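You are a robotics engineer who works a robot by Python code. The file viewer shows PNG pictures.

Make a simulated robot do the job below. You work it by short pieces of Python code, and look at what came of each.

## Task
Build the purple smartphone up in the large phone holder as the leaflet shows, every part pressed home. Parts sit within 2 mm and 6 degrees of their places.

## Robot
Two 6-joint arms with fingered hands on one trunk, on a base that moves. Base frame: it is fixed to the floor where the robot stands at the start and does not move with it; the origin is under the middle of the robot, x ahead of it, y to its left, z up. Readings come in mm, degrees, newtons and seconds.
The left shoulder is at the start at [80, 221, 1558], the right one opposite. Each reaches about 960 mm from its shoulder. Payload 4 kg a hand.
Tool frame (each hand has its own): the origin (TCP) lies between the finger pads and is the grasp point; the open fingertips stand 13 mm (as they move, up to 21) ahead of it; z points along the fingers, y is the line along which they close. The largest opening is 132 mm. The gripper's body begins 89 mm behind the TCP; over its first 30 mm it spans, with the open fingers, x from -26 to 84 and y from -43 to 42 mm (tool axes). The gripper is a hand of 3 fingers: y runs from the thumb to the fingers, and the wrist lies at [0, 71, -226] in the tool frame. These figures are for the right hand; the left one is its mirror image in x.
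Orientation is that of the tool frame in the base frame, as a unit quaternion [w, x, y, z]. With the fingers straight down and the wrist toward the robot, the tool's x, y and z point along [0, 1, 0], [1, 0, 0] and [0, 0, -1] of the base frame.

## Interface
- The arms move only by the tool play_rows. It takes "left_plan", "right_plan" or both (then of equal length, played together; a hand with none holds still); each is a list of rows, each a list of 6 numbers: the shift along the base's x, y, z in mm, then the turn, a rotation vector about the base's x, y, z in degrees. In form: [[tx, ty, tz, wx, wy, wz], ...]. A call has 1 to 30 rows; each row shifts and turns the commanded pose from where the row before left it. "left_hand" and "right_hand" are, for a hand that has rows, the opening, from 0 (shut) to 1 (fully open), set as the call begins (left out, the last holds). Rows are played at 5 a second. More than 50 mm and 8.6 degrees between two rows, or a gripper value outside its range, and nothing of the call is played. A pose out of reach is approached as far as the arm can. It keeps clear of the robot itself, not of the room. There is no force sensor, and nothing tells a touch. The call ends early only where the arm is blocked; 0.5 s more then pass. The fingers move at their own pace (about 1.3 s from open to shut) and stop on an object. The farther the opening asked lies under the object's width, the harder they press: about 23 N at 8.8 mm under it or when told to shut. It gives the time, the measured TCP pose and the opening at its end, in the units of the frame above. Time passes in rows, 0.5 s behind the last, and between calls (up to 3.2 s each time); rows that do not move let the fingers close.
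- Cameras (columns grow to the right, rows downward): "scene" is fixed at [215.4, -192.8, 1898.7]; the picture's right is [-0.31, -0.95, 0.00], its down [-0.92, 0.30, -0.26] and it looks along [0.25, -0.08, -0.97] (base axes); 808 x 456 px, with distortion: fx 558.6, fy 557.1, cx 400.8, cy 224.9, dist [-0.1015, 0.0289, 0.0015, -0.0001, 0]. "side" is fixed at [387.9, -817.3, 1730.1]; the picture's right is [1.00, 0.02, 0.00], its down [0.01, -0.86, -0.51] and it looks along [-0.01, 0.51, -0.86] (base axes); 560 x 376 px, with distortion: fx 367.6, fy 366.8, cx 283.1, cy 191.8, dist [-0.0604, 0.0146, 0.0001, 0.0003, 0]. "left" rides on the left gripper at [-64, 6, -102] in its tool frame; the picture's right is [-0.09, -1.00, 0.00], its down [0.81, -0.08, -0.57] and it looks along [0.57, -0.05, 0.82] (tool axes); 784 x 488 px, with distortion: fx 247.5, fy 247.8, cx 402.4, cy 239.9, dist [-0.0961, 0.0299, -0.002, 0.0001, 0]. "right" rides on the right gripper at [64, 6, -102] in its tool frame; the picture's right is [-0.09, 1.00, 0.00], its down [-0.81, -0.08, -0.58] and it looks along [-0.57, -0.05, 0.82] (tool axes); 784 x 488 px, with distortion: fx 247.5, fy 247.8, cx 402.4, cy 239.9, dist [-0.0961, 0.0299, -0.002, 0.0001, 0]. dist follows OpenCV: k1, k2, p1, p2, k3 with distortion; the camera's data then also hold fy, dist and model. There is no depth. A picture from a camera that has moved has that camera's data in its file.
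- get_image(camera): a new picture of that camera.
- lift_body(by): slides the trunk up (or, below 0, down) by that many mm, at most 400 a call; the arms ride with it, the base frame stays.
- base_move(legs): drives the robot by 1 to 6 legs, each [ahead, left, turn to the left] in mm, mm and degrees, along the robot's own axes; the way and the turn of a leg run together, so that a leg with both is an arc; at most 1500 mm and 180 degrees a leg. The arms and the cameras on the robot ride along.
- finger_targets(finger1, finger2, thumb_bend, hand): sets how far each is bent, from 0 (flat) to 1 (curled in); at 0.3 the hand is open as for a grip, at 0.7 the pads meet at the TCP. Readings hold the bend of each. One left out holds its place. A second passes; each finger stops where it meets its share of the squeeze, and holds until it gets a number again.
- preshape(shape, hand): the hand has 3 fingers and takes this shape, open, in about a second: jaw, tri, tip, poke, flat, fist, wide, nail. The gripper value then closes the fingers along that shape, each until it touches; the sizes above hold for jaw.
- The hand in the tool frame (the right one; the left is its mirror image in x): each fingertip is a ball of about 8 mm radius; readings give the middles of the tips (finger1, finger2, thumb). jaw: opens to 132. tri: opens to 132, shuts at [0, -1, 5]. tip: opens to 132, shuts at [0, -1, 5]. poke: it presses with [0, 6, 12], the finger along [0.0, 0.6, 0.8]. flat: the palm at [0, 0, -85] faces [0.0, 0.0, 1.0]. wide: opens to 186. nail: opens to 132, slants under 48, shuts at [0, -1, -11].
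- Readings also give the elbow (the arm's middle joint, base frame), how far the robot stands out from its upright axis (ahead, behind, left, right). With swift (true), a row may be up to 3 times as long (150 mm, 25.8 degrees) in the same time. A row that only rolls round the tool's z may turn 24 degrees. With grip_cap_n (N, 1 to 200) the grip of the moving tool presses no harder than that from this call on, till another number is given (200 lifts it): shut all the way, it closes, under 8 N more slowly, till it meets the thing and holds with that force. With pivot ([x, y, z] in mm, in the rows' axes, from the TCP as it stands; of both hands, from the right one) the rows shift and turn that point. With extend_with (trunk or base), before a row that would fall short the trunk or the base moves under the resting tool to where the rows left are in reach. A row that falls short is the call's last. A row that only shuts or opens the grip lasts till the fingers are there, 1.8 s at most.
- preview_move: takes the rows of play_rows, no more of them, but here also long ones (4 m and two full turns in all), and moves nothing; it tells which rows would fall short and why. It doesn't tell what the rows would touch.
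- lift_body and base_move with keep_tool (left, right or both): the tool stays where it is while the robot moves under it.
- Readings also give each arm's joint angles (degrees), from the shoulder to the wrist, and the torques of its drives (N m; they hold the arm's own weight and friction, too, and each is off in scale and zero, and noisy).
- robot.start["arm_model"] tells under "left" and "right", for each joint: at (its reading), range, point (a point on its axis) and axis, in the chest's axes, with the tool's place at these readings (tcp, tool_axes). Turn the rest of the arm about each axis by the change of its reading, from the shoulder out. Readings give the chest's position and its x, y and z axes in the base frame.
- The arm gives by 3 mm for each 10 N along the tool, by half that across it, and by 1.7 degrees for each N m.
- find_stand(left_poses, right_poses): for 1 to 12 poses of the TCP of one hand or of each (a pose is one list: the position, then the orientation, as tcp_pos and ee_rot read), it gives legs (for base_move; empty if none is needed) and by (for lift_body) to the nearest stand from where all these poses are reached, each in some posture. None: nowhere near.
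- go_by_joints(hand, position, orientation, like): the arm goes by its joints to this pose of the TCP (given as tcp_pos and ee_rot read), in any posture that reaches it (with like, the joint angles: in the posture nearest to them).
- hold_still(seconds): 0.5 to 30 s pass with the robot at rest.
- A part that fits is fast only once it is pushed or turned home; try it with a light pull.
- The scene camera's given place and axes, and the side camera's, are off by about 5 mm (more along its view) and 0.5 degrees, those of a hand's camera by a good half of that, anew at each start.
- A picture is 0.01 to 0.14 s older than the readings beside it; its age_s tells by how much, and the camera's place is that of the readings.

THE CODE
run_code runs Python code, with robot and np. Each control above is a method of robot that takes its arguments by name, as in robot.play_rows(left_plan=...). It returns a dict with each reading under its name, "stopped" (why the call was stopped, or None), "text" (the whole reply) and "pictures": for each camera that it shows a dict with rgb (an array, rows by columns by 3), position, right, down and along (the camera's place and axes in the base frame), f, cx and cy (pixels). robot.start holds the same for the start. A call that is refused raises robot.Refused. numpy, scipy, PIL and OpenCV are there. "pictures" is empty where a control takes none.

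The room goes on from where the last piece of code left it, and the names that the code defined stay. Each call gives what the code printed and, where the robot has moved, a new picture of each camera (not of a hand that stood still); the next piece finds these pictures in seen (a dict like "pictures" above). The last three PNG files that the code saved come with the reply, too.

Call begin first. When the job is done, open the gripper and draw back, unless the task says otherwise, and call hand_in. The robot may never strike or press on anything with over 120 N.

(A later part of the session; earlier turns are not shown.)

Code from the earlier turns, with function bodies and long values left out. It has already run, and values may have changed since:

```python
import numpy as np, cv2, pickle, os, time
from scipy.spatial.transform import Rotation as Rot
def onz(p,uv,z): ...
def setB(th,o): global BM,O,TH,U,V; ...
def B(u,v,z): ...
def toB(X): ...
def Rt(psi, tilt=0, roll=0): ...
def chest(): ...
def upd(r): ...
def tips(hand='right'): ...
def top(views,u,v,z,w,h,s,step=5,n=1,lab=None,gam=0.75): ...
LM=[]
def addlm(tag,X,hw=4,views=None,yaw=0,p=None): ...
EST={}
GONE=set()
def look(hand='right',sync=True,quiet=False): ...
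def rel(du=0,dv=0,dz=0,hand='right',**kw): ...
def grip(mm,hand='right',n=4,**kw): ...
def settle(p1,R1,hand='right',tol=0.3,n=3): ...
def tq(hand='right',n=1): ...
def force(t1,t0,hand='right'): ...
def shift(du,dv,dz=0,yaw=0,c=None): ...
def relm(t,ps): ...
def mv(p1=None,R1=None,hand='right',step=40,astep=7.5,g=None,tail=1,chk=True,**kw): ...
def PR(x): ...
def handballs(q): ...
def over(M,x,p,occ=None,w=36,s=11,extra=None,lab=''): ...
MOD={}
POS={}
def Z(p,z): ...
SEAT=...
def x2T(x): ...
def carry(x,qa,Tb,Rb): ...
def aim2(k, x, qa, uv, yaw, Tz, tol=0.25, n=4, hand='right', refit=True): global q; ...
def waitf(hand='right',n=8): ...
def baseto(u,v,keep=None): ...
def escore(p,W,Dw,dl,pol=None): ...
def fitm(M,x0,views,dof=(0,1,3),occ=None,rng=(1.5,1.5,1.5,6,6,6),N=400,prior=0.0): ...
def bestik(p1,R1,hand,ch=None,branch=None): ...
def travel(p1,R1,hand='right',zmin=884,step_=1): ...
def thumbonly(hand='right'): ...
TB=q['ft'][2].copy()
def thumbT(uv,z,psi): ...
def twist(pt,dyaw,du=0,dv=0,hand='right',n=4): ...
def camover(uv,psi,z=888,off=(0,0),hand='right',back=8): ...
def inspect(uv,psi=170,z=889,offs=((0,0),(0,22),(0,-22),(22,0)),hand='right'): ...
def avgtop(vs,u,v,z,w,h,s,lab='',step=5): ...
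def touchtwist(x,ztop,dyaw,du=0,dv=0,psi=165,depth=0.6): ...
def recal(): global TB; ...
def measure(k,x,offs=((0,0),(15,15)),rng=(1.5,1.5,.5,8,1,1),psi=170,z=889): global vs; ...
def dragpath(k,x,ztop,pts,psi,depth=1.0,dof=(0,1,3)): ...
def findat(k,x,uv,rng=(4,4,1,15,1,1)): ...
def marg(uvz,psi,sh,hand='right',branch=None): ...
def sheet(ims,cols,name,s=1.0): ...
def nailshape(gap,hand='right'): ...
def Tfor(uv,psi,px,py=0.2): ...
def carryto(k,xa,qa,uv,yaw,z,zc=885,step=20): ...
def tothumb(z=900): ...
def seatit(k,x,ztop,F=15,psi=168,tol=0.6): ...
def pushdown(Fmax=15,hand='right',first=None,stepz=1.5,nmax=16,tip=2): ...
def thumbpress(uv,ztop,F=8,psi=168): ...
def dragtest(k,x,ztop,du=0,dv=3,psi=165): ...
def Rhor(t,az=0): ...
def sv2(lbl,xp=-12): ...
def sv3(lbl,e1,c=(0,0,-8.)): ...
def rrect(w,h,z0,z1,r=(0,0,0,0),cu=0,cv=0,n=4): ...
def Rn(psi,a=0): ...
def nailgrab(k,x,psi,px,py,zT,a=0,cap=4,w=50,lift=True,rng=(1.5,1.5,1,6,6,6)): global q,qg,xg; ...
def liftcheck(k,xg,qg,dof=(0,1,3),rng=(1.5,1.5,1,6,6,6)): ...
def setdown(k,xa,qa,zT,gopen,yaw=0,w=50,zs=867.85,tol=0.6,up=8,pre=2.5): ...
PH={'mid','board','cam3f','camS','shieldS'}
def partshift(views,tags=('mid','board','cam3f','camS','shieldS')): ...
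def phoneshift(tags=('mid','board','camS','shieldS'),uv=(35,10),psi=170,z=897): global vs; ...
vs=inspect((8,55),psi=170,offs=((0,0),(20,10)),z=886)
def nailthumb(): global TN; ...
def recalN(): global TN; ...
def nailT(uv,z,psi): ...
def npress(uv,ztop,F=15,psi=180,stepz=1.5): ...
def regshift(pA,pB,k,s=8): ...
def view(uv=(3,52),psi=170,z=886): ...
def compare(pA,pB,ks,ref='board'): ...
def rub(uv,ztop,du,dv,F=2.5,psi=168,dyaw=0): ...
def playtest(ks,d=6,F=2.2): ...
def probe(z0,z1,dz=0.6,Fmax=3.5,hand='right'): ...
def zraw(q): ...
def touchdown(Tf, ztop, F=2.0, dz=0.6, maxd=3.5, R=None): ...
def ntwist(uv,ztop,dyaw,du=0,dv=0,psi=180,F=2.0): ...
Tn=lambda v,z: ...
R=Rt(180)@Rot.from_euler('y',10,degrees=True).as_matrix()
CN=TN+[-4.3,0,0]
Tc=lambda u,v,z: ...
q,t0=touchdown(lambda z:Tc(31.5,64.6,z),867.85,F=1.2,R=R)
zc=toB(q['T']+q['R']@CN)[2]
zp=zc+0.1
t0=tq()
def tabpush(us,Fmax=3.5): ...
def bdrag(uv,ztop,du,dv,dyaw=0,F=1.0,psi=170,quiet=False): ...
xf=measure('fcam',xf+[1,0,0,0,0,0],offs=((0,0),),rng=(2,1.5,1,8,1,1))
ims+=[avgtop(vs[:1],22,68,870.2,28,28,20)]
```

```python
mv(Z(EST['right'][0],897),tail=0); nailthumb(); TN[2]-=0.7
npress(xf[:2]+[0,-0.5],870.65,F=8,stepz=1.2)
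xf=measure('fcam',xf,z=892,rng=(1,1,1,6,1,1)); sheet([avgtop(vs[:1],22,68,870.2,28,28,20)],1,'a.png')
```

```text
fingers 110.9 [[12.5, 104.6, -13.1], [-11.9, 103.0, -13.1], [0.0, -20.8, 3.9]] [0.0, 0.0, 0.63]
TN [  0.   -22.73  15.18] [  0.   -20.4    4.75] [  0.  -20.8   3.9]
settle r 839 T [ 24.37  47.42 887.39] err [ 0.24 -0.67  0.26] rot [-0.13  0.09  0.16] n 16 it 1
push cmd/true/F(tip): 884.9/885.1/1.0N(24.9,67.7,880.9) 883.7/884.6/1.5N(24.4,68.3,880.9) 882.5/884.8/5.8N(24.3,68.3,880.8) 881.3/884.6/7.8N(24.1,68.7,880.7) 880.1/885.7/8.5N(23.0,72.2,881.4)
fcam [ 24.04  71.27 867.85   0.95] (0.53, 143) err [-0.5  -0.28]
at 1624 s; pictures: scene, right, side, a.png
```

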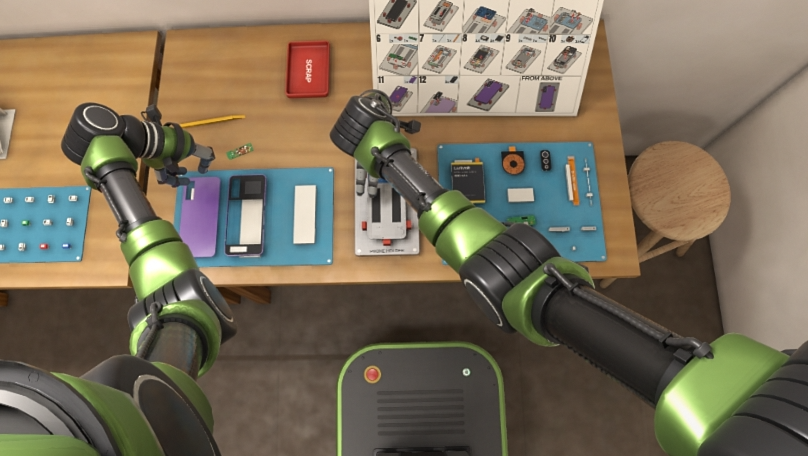

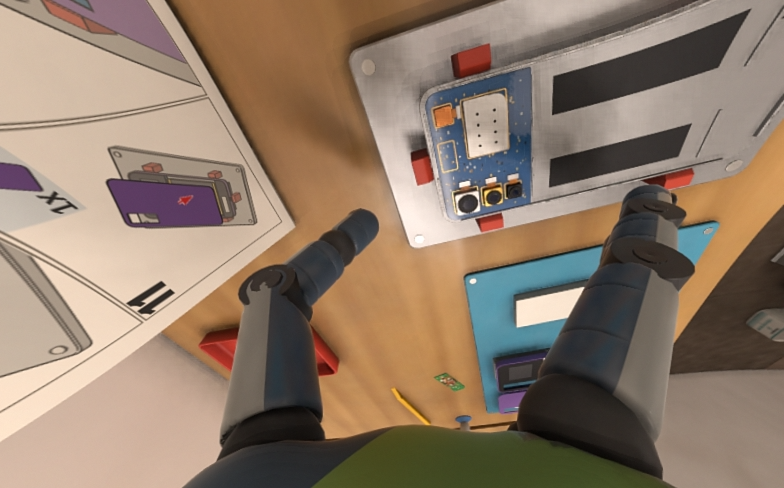

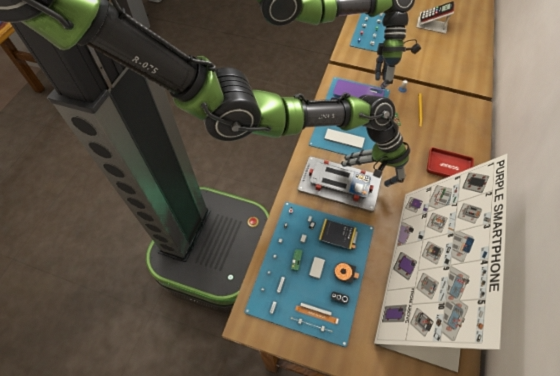

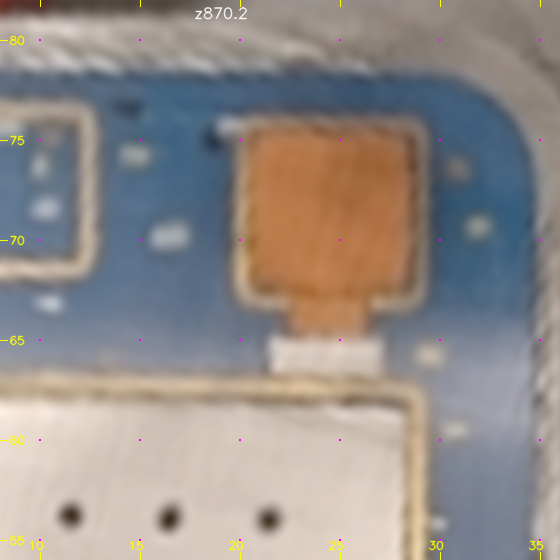

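```python
relm('shieldS',shift(0.1,-0.1,0,-1.1,B(14,52.3,869.65))); LM[:]=[l for l in LM if l['tag']!='shieldS']
for c_ in ((8.9,52.3),(18.9,52.2)): addlm('shieldT',B(c_[0],c_[1],869.65),hw=5,p=vs[0])
for l in LM:
    if l['tag']=='shieldT': l['X']=l['X']+V*0.15
PH|={'shieldT'}; GONE.add('ear'); mv(Z(EST['right'][0],905),tail=0); nailshape(13)
x=POS['ear'].copy(); psi=-104
travel(Z(Tfor(x,psi,6,-1),905),Rn(psi,6)); look()
xh,q=nailgrab('ear',x,psi,6,-1,850.4,a=6,cap=3,w=36,rng=(1,1,1,5,6,6))
```

```text
nail 12.1 [[11.9, 14.8, -10.3], [-12.0, 13.9, -10.0], [-0.1, -15.2, -11.8]] [0.72, 0.71, 0.53]
look r 847 T [ 179.54 -109.14  904.25] dev [ 0.22  1.56 -0.75] rot [ 0.04 -0.26  0.51] n 16 sz 0.19
seen [ 179.95 -104.83  851.9    -1.66] (0.73, 126)
settle r 854 T [ 179.68 -110.33  850.36] err [ 0.22  0.57 -0.04] rot [-0.25  0.03 -0.02] n 13 it 3
nail 0.6 [[11.9, 11.1, -10.9], [-11.6, 5.8, -11.2], [0.2, -9.8, -11.3]] [0.73, 0.75, 0.58]
look r 855 T [ 178.88 -110.48  850.33] dev [-0.8  -0.16 -0.02] rot [-0.01  0.07  0.02] n 14 sz 0.18
shut [ 179.76 -104.64  851.9     1.08] (0.7, 73)
nail 0.3 [[11.9, 11.1, -10.9], [-11.6, 5.8, -11.2], [0.2, -9.8, -11.3]] [0.73, 0.75, 0.58]
lifted [ 180.57 -104.76  861.81    1.1 ] -> [ 180.75 -104.5   861.81    4.22] (0.71, 74)
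at 1651 s; pictures: scene, right, side, a.png
```

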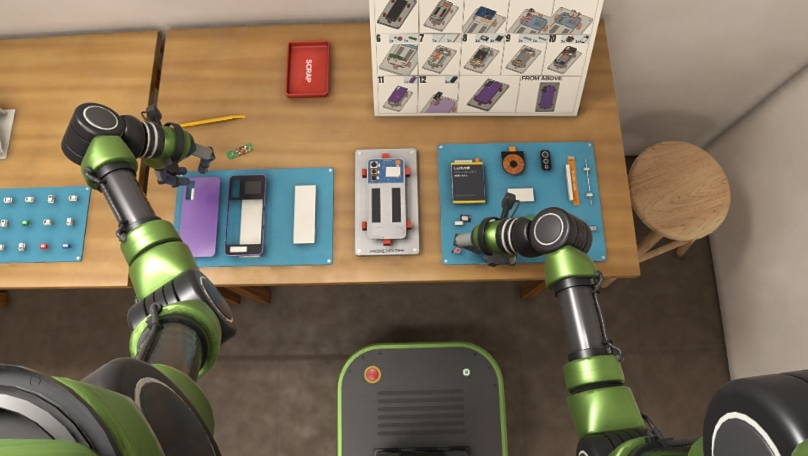

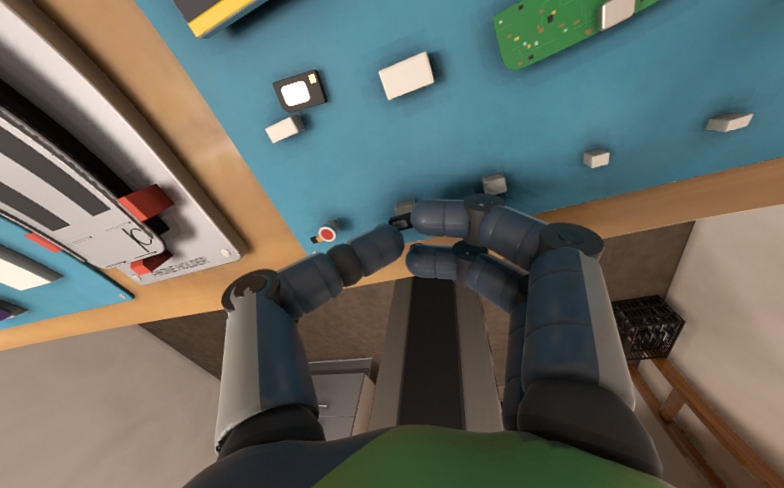

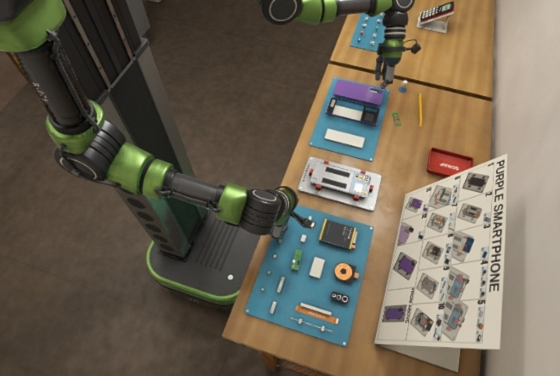

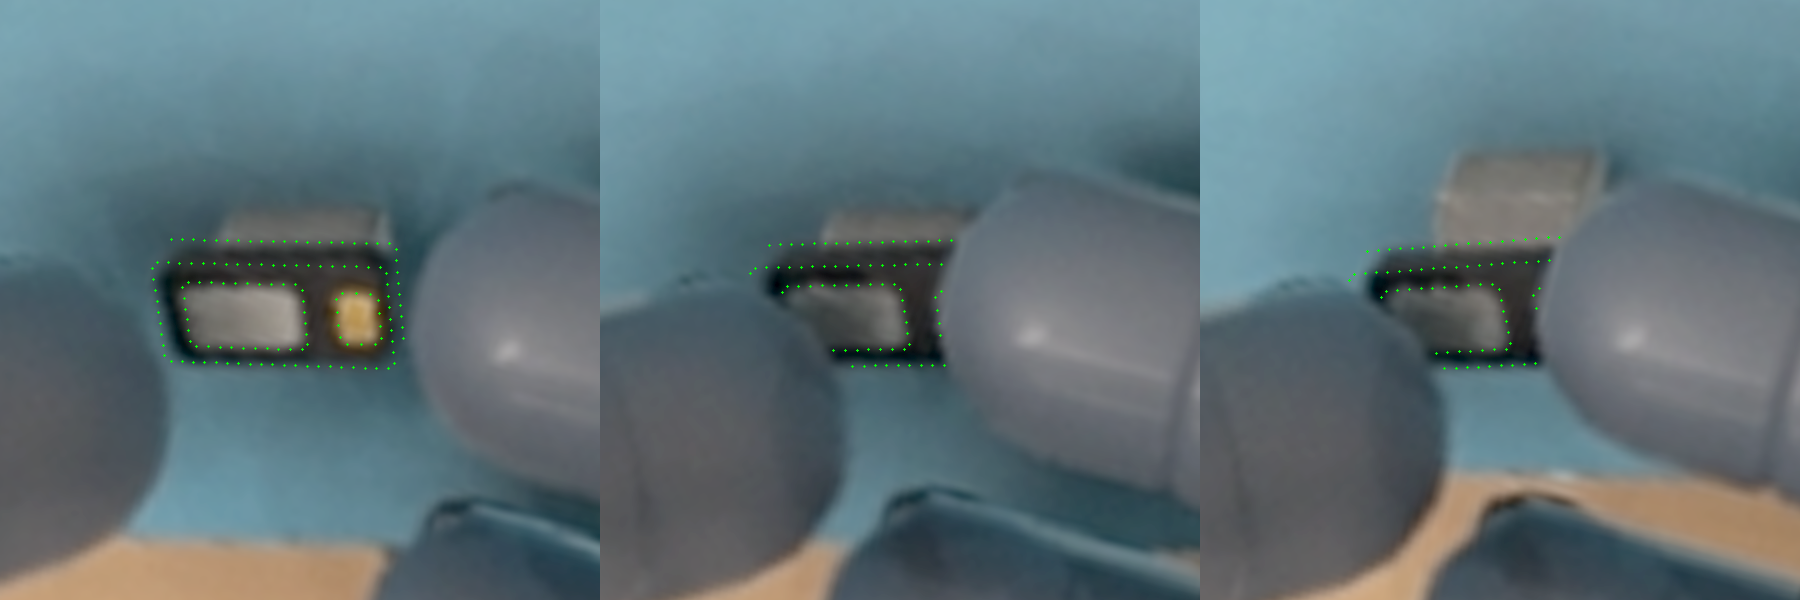

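```python
xa,qa=carryto('ear',xh,q,SEAT['ear'],1.5,875,zc=882)
def setdown(k,xa,qa,zT,gopen,yaw=0,w=50,zs=867.85,tol=0.9,up=8,pre=2.0,ytol=3):
    uv=SEAT[k][:2]
    xe=aim2(k,xa,qa,uv,yaw,zT+pre,n=1); xa=fitm(MOD[k],xe,[q],occ='own',rng=(1,1,1,4,6,6),N=60); qa=q; t0=tq(); xe=aim2(k,xa,qa,uv,yaw,zT,n=4,tol=0.35); print('F',force(tq(),t0))
    q1=q; xh=fitm(MOD[k],xe,[q1],occ='own',rng=(1,1,1,4,6,6),N=60); print('held',xh[:4],fitm.score)
    ims=[over(MOD[k],xh,q1,handballs(q1),w=w,s=600/w,extra=np.r_[uv,zs,0])]; x=xh
    if np.abs(xh[:2]-uv).max()<tol and abs(xh[3]-yaw)<ytol:
        grip(gopen,n=5); tips(); rel(dz=3,step=1.5,tail=0); rel(dz=up-3,step=3,tail=2); q2=look()
        x=fitm(MOD[k],[*uv,zs,0],[q2],occ='own',rng=(2,2,1,10,6,6)); print('landed',x[:4],fitm.score,'err',x[:2]-uv); ims.append(over(MOD[k],x,q2,handballs(q2),w=w,s=600/w))
    else: print('NOT released')
    sheet(ims,2,'a.png'); return x
x=setdown('ear',xa,qa,869.2,10,yaw=1.5,w=36)
```

```text
look r 857 T [  3.55  66.87 881.34] dev [ 0.26  0.3  -0.66] rot [-0.11  0.12 -0.16] n 21 sz 0.08
nail 0.1 [[12.5, 5.7, -11.1], [-12.1, 5.3, -9.9], [-1.0, -6.4, -12.2]] [0.76, 0.76, 0.61]
look r 858 T [  3.06  66.32 874.95] dev [-0.23 -0.26 -0.05] rot [-0.15  0.15 -0.19] n 20 sz 0.07
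[  4.44  72.35 876.53   1.31] -> [  5.48  68.23 876.53  -2.49] (0.62, 3)
aim 859 [  4.54  72.68 872.69   1.51] Tz 871.09 n 21
aim 860 [  4.52  72.76 870.82   1.78] Tz 869.22 n 20
F [ 0.01 -0.25  0.15]
held [  2.61  66.88 870.82 -17.57] (0.24, 21)
NOT released
at 1658 s; pictures: scene, right, side, a.png
```

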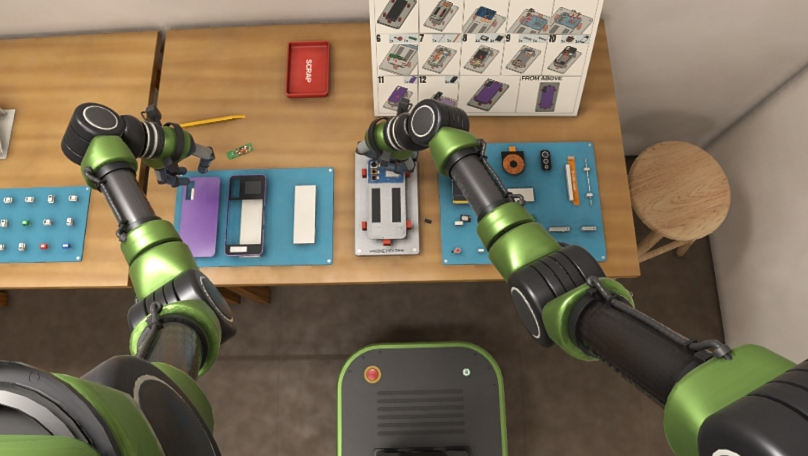

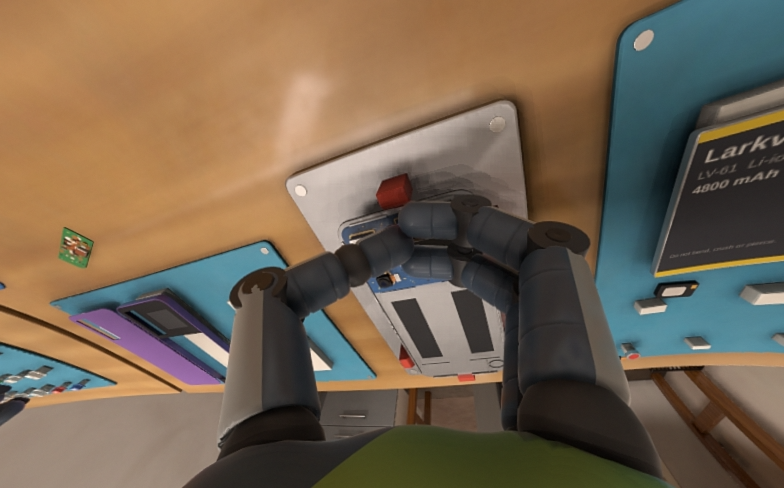

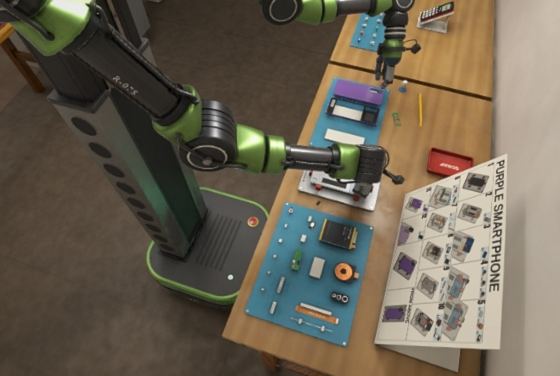

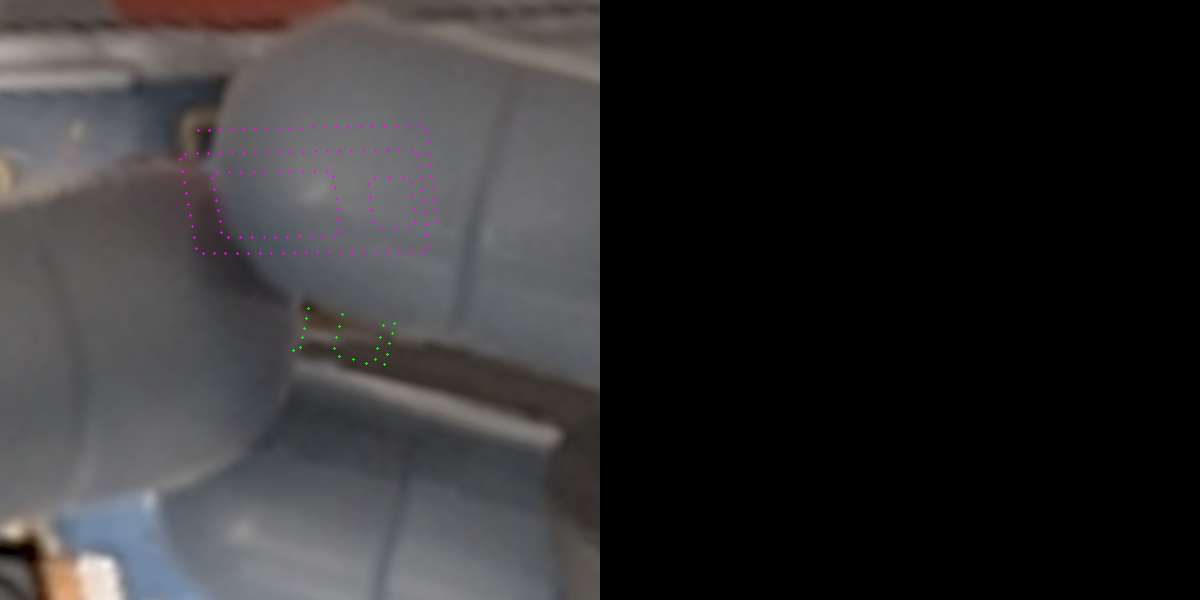

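```python
rel(dz=14,step=5,tail=0); grip(14,n=3)
s_=seen['scene']; print(toB(onz(s_,np.array([428.,221.]),844)))
vs=[]
for o in ((0,0),(0,35),(0,-30)):
    mv(*camover((85,-40),-100,880,o),tail=2); vs.append(look())
sheet([top(p,85,-40,844,70,70,9,step=10) for p in vs],3,'a.png')
```

```text
[ 94.94 -39.73 844.  ]
look r 861 T [ 70.59 -94.6  879.75] dev [ 0.13  0.76 -0.25] rot [ 0.06 -0.02  0.06] n 15 sz 0.08
look r 862 T [ 70.89 -61.   880.61] dev [ 0.43 -0.63  0.61] rot [ 0.02 -0.07  0.08] n 15 sz 0.07
look r 863 T [  70.32 -125.03  880.64] dev [-0.14  0.33  0.64] rot [-0.14 -0.09 -0.46] n 18 sz 0.10
at 1665 s; pictures: scene, right, side, a.png
```

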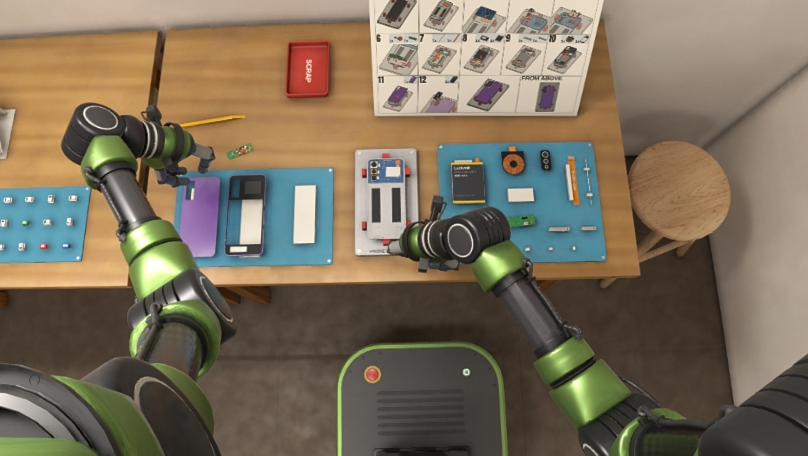

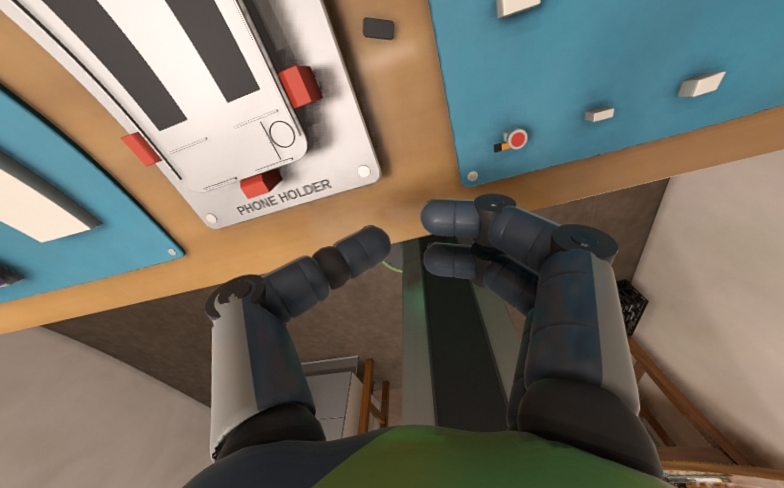

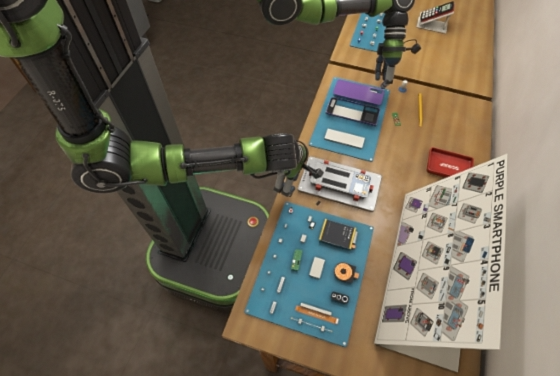

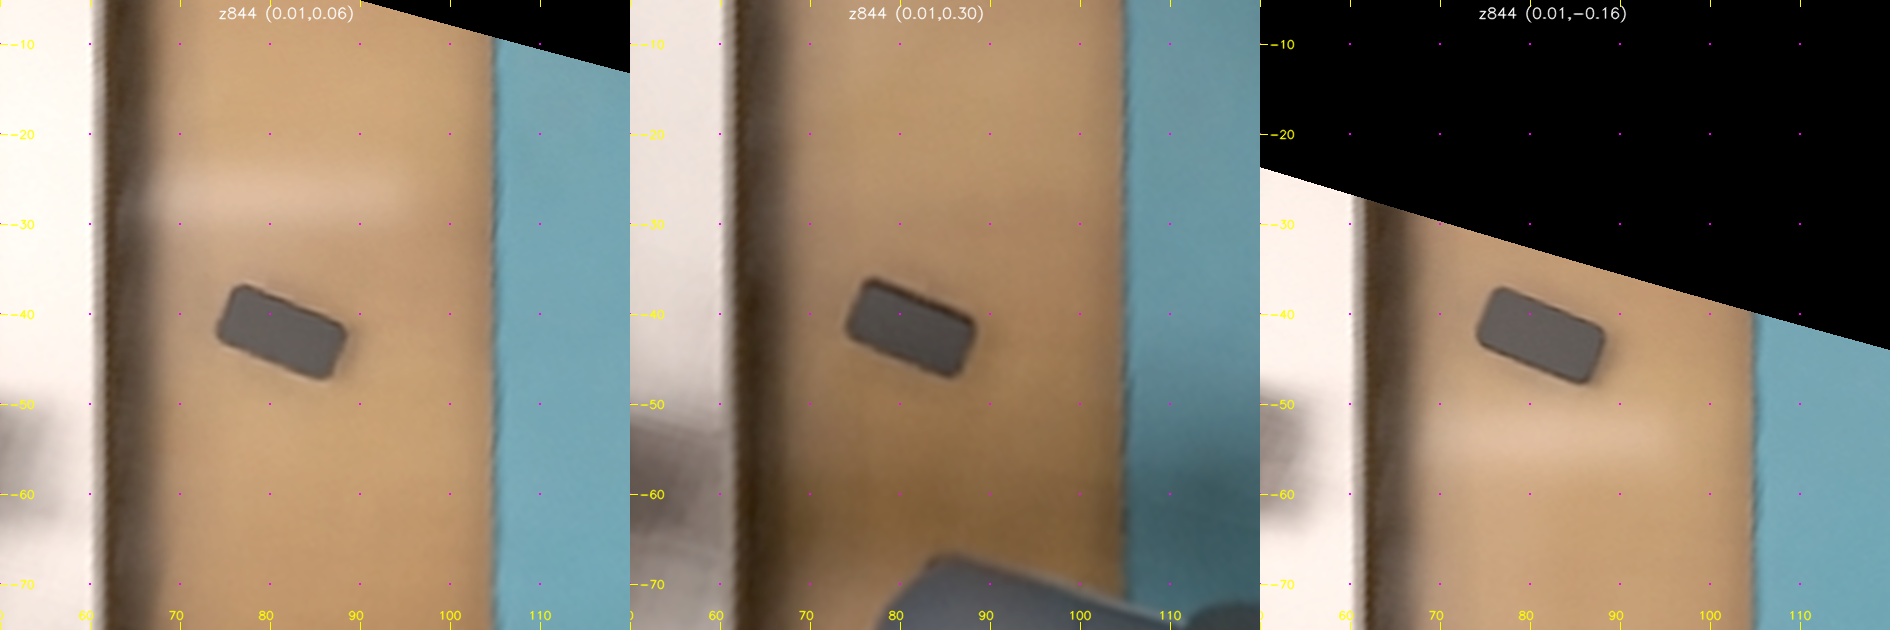

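```python
MOD['earD']=[dict(rrect(13.8,6.6,0,3.0,(1.2,)*4,n=2),pol=MOD['cam3'][0]['pol'])]
xe_=fitm(MOD['earD'],[81.3,-42,842.3,-22],vs,dof=(0,1,2,3),occ='own',N=60); print(xe_,fitm.score); ZT=xe_[2]
travel(B(90,-90,900),Rt(178)); tothumb()
def arcdrag(uv,ztop,du,dv,dyaw,psi,F=0.8,maxd=1.5):
    q,t0=touchdown(lambda z:thumbT(uv,z,psi),ztop,F,dz=0.5,R=Rt(psi),maxd=maxd)
    n=max(3,int(abs(dyaw)/2.8)+1,int(np.hypot(du,dv)/2.5)+1); twist(EST['right'][0]+EST['right'][1]@TB,dyaw,du,dv,n=min(n,27)); q=look(sync=False,quiet=True); b=toB(q['T']+q['R']@(TB+[0,0,8.7])); print('  end',b,'F',np.round(force(tq(),t0),1))
    rel(dz=4,step=2,tail=0); rel(dz=12,step=12,tail=0); return b
print([marg(toB(thumbT((91,0),845,p_)),p_,toB(chest()[0])) for p_ in (178,150,118)])
b=arcdrag(xe_[:2],ZT+3,9.5,36,-58,178)
rel(dz=25,step=25,tail=0); vs=inspect(b[:2],psi=150,offs=((0,0),),z=892)
xe_=fitm(MOD['earD'],[b[0],b[1],ZT,-60],vs,occ='own',rng=(5,5,1,45,1,1),N=2000); print(xe_,fitm.score)
sheet([top(vs[0],85,-10,845,70,70,9,step=10),over(MOD['earD'],xe_,vs[0],None,w=36,s=17)],2,'a.png')
```

```text
[ 81.22 -42.09 839.23 -21.72   0.     0.  ] (0.68, 168)
fingers 145.6 [[11.5, 103.5, -13.0], [-12.0, 103.5, -13.5], [-0.3, -54.8, 3.3]] [0.0, 0.0, 0.42]
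look r 864 T [ 90.21 -89.95 899.92] dev [ 0.21  0.05 -0.08] rot [ 0.33 -0.22  0.15] n 32 sz 0.09
TB [  0.   -55.     4.25] [ -0.3 -54.8   3.3]
[(43, -128, 84), (45, -97, 75), (27, -70, 60)]
  down 0.0:0.3/0.2N 0.5:0.3/1.3N
  end [ 90.68  -5.03 841.74] F [ 1.   0.8 -4.4]
[ 86.2  -10.23 839.23 -51.59   0.     0.  ] (0.83, 50)
at 1694 s; pictures: scene, right, side, a.png
```

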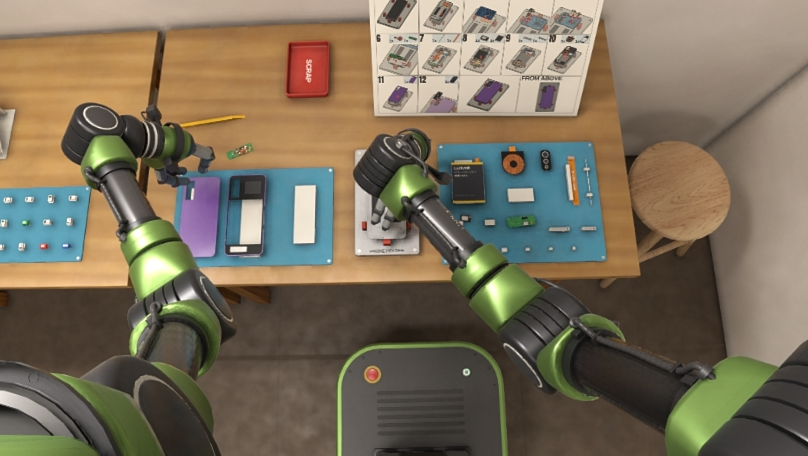

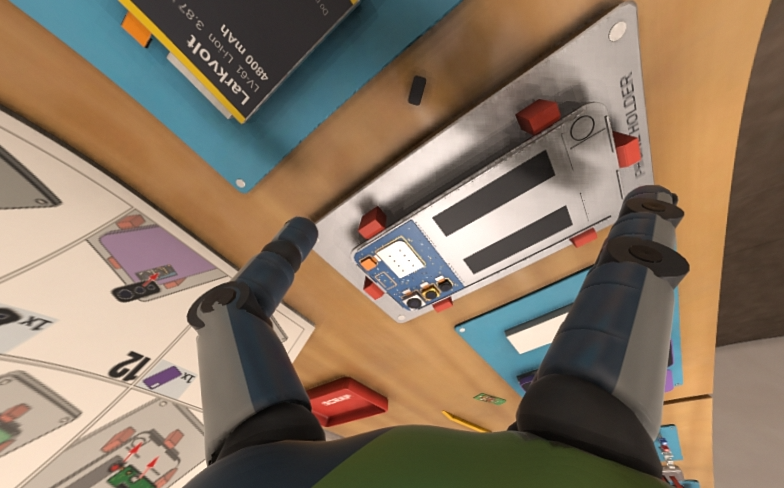

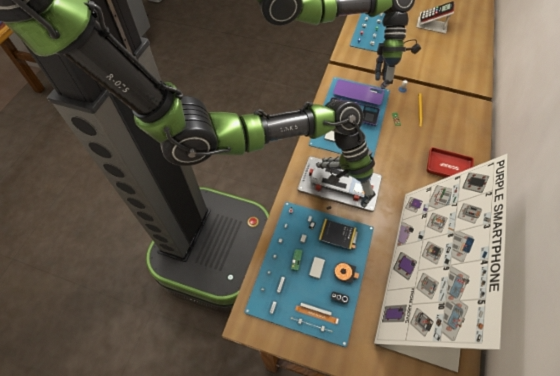

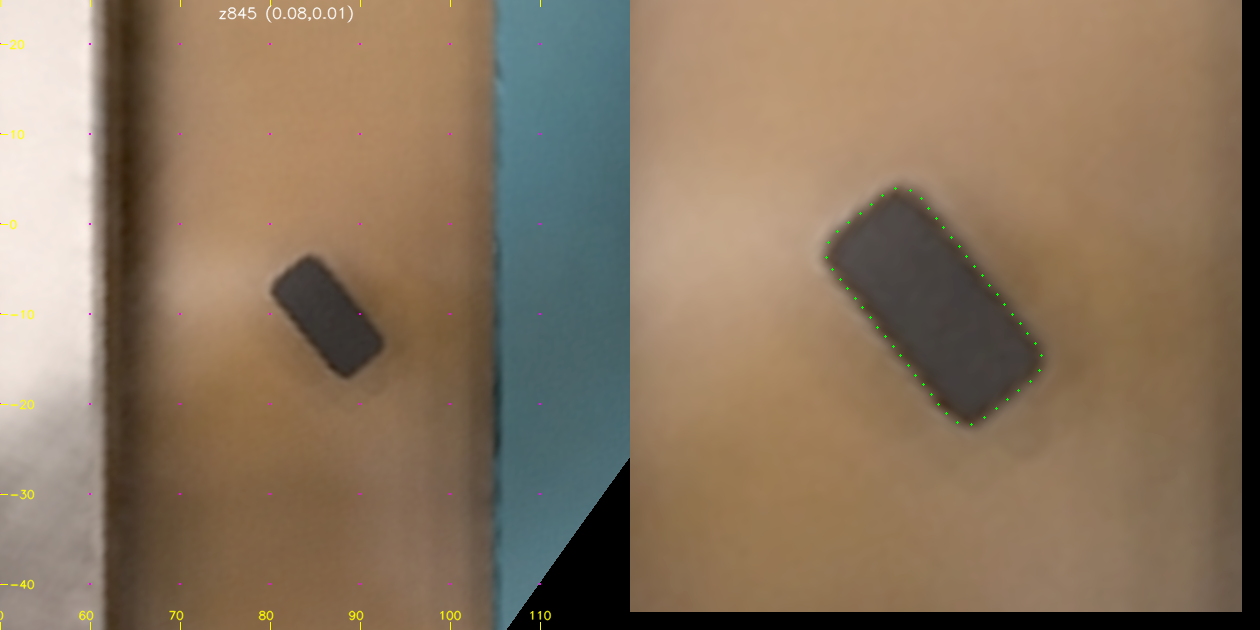

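```python
q,t0=touchdown(lambda z:thumbT((84,-45),z,170),841.5,F=2,dz=0.6,R=Rt(170),maxd=4.5); print('table at',toB(q['T']+q['R']@(TB+[0,0,8.7]))); rel(dz=15,step=5)
b=arcdrag(xe_[:2],ZT+3,5.5,-28,-48,178,F=1.0,maxd=2)
rel(dz=25,step=25,tail=0); vs=inspect(b[:2],psi=160,offs=((0,0),),z=885)
xe_=fitm(MOD['earD'],[b[0],b[1],ZT,-75],vs,occ='own',rng=(5,5,1,45,1,1),N=2000); print(xe_,fitm.score)
sheet([top(vs[0],85,-35,842,70,70,9,step=10),over(MOD['earD'],xe_,vs[0],None,w=36,s=17)],2,'a.png')
```

```text
down 0.0:-0.7/1.5N 0.6:-0.1/-0.3N 1.2:0.1/1.5N 1.8:-0.0/1.7N 2.4:0.3/2.6N 3.0:1.4/2.2N
table at [ 84.77 -45.37 840.48]
  down 0.0:0.7/2.1N
  end [ 92.38 -36.97 843.02] F [-0.5  0.4 -2.5]
[ 92.22 -34.94 839.23 -69.69   0.     0.  ] (0.75, 50)
at 1715 s; pictures: scene, right, side, a.png
```

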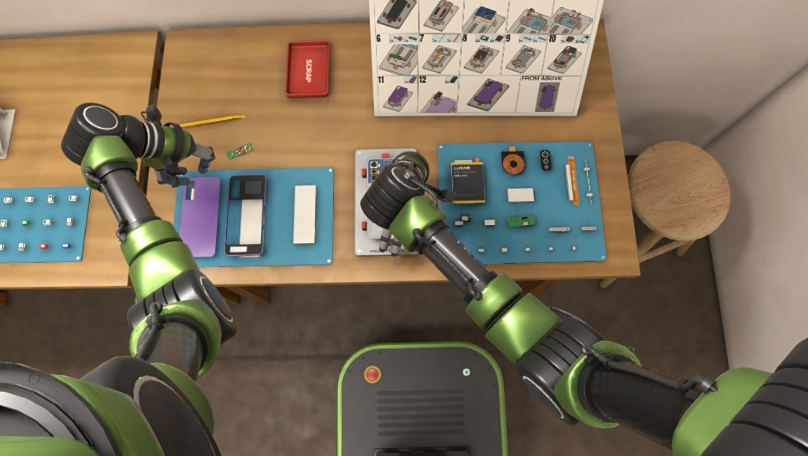

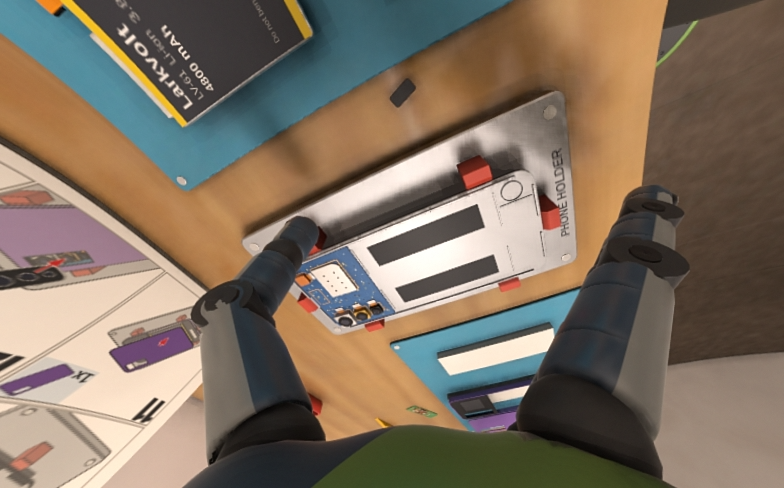

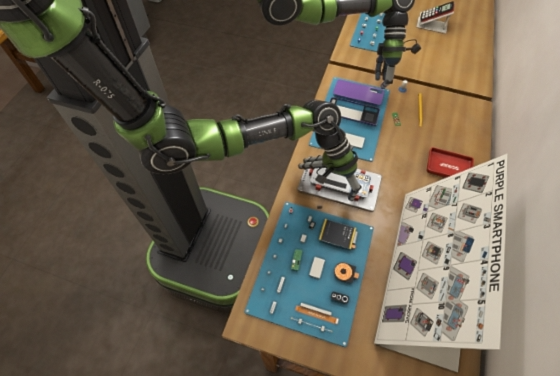

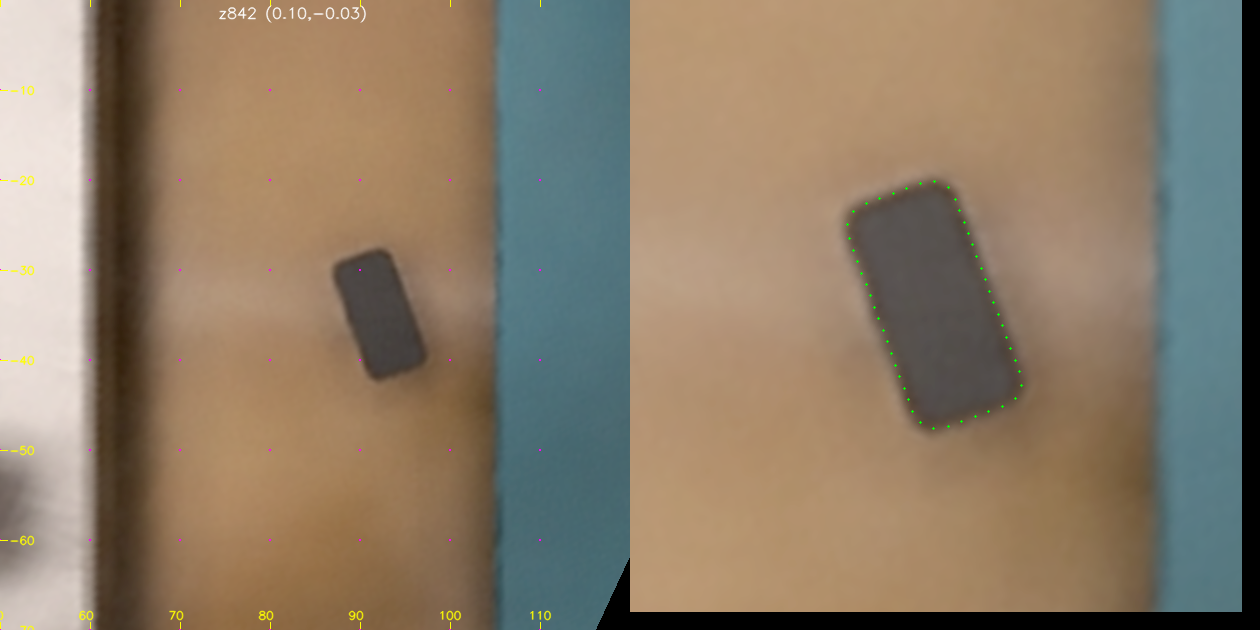

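```python
ZT=840.2; xe_[2]=ZT
b=arcdrag(xe_[:2],ZT+3,-3.4,9,-18,172,F=1.0,maxd=1.5)
rel(dz=25,step=25,tail=0); vs=inspect(b[:2],psi=165,offs=((0,0),),z=885)
xe_=fitm(MOD['earD'],[b[0],b[1],ZT,-75],vs,occ='own',rng=(4,4,1,20,1,1),N=1000); print(xe_,fitm.score)
nailshape(12); psi=xe_[3]+270-15; R=Rn(psi,3); Tp=Tfor(xe_,psi,6,-1); print(psi,toB(Tp))
mv(Z(Tp,875),R,step=25); look(quiet=True); mv(Z(Tp,848),R,step=8,tail=2); q=look()
xe_=fitm(MOD['earD'],xe_,[q],occ='own',N=60); print(xe_,fitm.score); Tp=Tfor(xe_,psi,6,-1)
settle(Z(Tp,843),R,n=3); q=probe(840.6,836.5,Fmax=2.0)
sheet([over(MOD['earD'],xe_,q,handballs(q),w=60,s=12)],1,'a.png')
```

```text
down 0.0:0.3/0.0N 0.5:0.3/-1.4N 1.0:0.9/-0.1N 1.5:1.6/1.3N
  end [ 88.53 -25.69 842.61] F [ 0.3  1.3 -1.5]
[ 88.09 -29.57 840.2  -77.14   0.     0.  ] (0.74, 50)
nail 11.4 [[11.2, 14.1, -9.1], [-11.9, 13.8, -10.0], [-0.6, -15.1, -12.5]] [0.72, 0.72, 0.53]
177.85517876469743 [ 82.05 -30.35   0.  ]
look r 893 T [ 82.23 -30.6  847.93] dev [ 0.17 -0.25 -0.07] rot [0.03 0.05 0.17] n 24 sz 0.04
[ 88.32 -29.66 840.2  -76.8    0.     0.  ] (0.74, 73)
settle r 896 T [ 81.67 -30.   843.1 ] err [-0.61  0.43  0.1 ] rot [-0.06 -0.06  0.18] n 24 it 2
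probe cmd/true/F 840.0/840.2/0.6N 839.4/839.9/1.3N 838.8/838.8/2.0N
at 1739 s; pictures: scene, right, side, a.png
```

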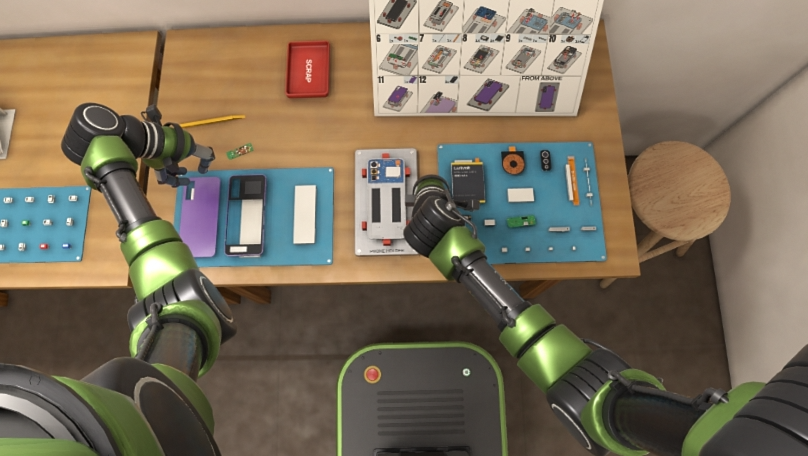

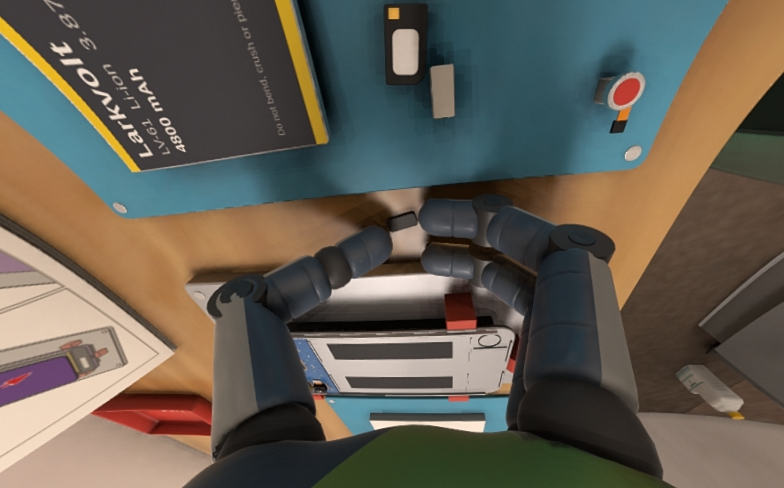

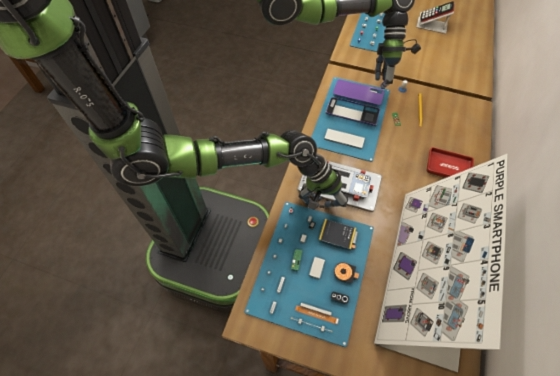

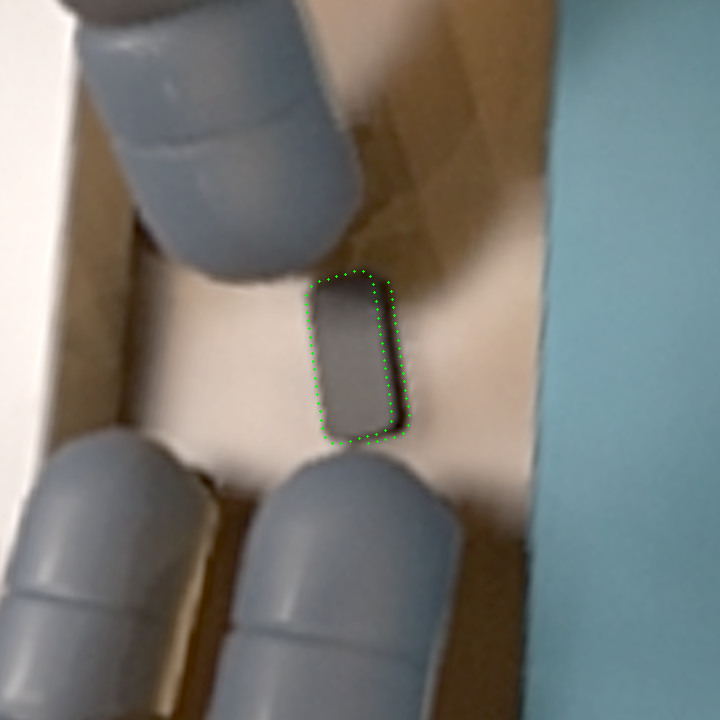

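```python
def inh(x,q):
    R_,t=x2T(x); return np.round(q['R'].T@(t-q['T']),2), round(float((x[3]-np.degrees(np.arctan2(-(q['R'][:,1]@U),q['R'][:,1]@V)))%90),1)
mv(Z(Tp,838.1),R,step=1,tail=2); q=look(sync=False)
grip(0,n=8,grip_cap_n=1.5); waitf(); q=look(sync=False); qg=q
xg=fitm(MOD['earD'],xe_,[q],occ='own',rng=(2,2,1,12,6,6)); print('shut',xg[:4],fitm.score,inh(xg,q)); ims=[over(MOD['earD'],xg,q,handballs(q),w=30,s=15)]
rel(dz=3,step=1.5,tail=0); rel(dz=3,step=3,tail=1); xh=xg; qh=qg
for i in range(3):
    q=look(quiet=True); xh=fitm(MOD['earD'],carry(xh,qh,q['T'],q['R']),[q],occ='own',rng=(1,1,1,6,6,6)); qh=q; print(xh[:4],fitm.score,inh(xh,q),q['tips']); ims.append(over(MOD['earD'],xh,q,handballs(q),w=30,s=15))
    if i<2: upd(robot.hold_still(seconds=2))
sheet(ims,4,'a.png')
```

```text
look r 901 T [ 82.37 -30.55 838.47] dev [ 0.09 -0.12  0.37] rot [0.2  0.04 0.34] n 23 sz 0.04
nail 3.3 [[11.9, 10.7, -10.0], [-11.3, 7.7, -11.3], [0.1, -11.5, -12.4]] [0.73, 0.75, 0.56]
look r 902 T [ 82.12 -30.84 838.12] dev [-0.16 -0.41  0.02] rot [0.25 0.01 0.32] n 22 sz 0.04
shut [ 88.14 -29.94 840.2  -77.28] (0.63, 46) (array([ 5.99, -1.2 , -2.01]), 14.5)
[ 87.7  -29.55 845.59 -74.97] (0.53, 46) (array([ 5.96, -1.13, -2.02]), 16.9) [[ 11.9  10.7 -10. ]
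 [-12.1   8.8 -10.9]
 [  0.1 -11.5 -12.4]]
[ 87.81 -29.83 845.93 -75.1 ] (0.55, 46) (array([ 5.97, -1.13, -2.02]), 16.8) [[ 11.9  10.7 -10. ]
 [-12.1   8.8 -10.9]
 [  0.1 -11.5 -12.4]]
[ 87.82 -29.81 845.94 -75.34] (0.54, 46) (array([ 5.98, -1.13, -2.02]), 16.5) [[ 11.9  10.7 -10. ]
 [-12.1   8.8 -10.9]
 [  0.1 -11.5 -12.4]]
at 1748 s; pictures: scene, right, side, a.png
```

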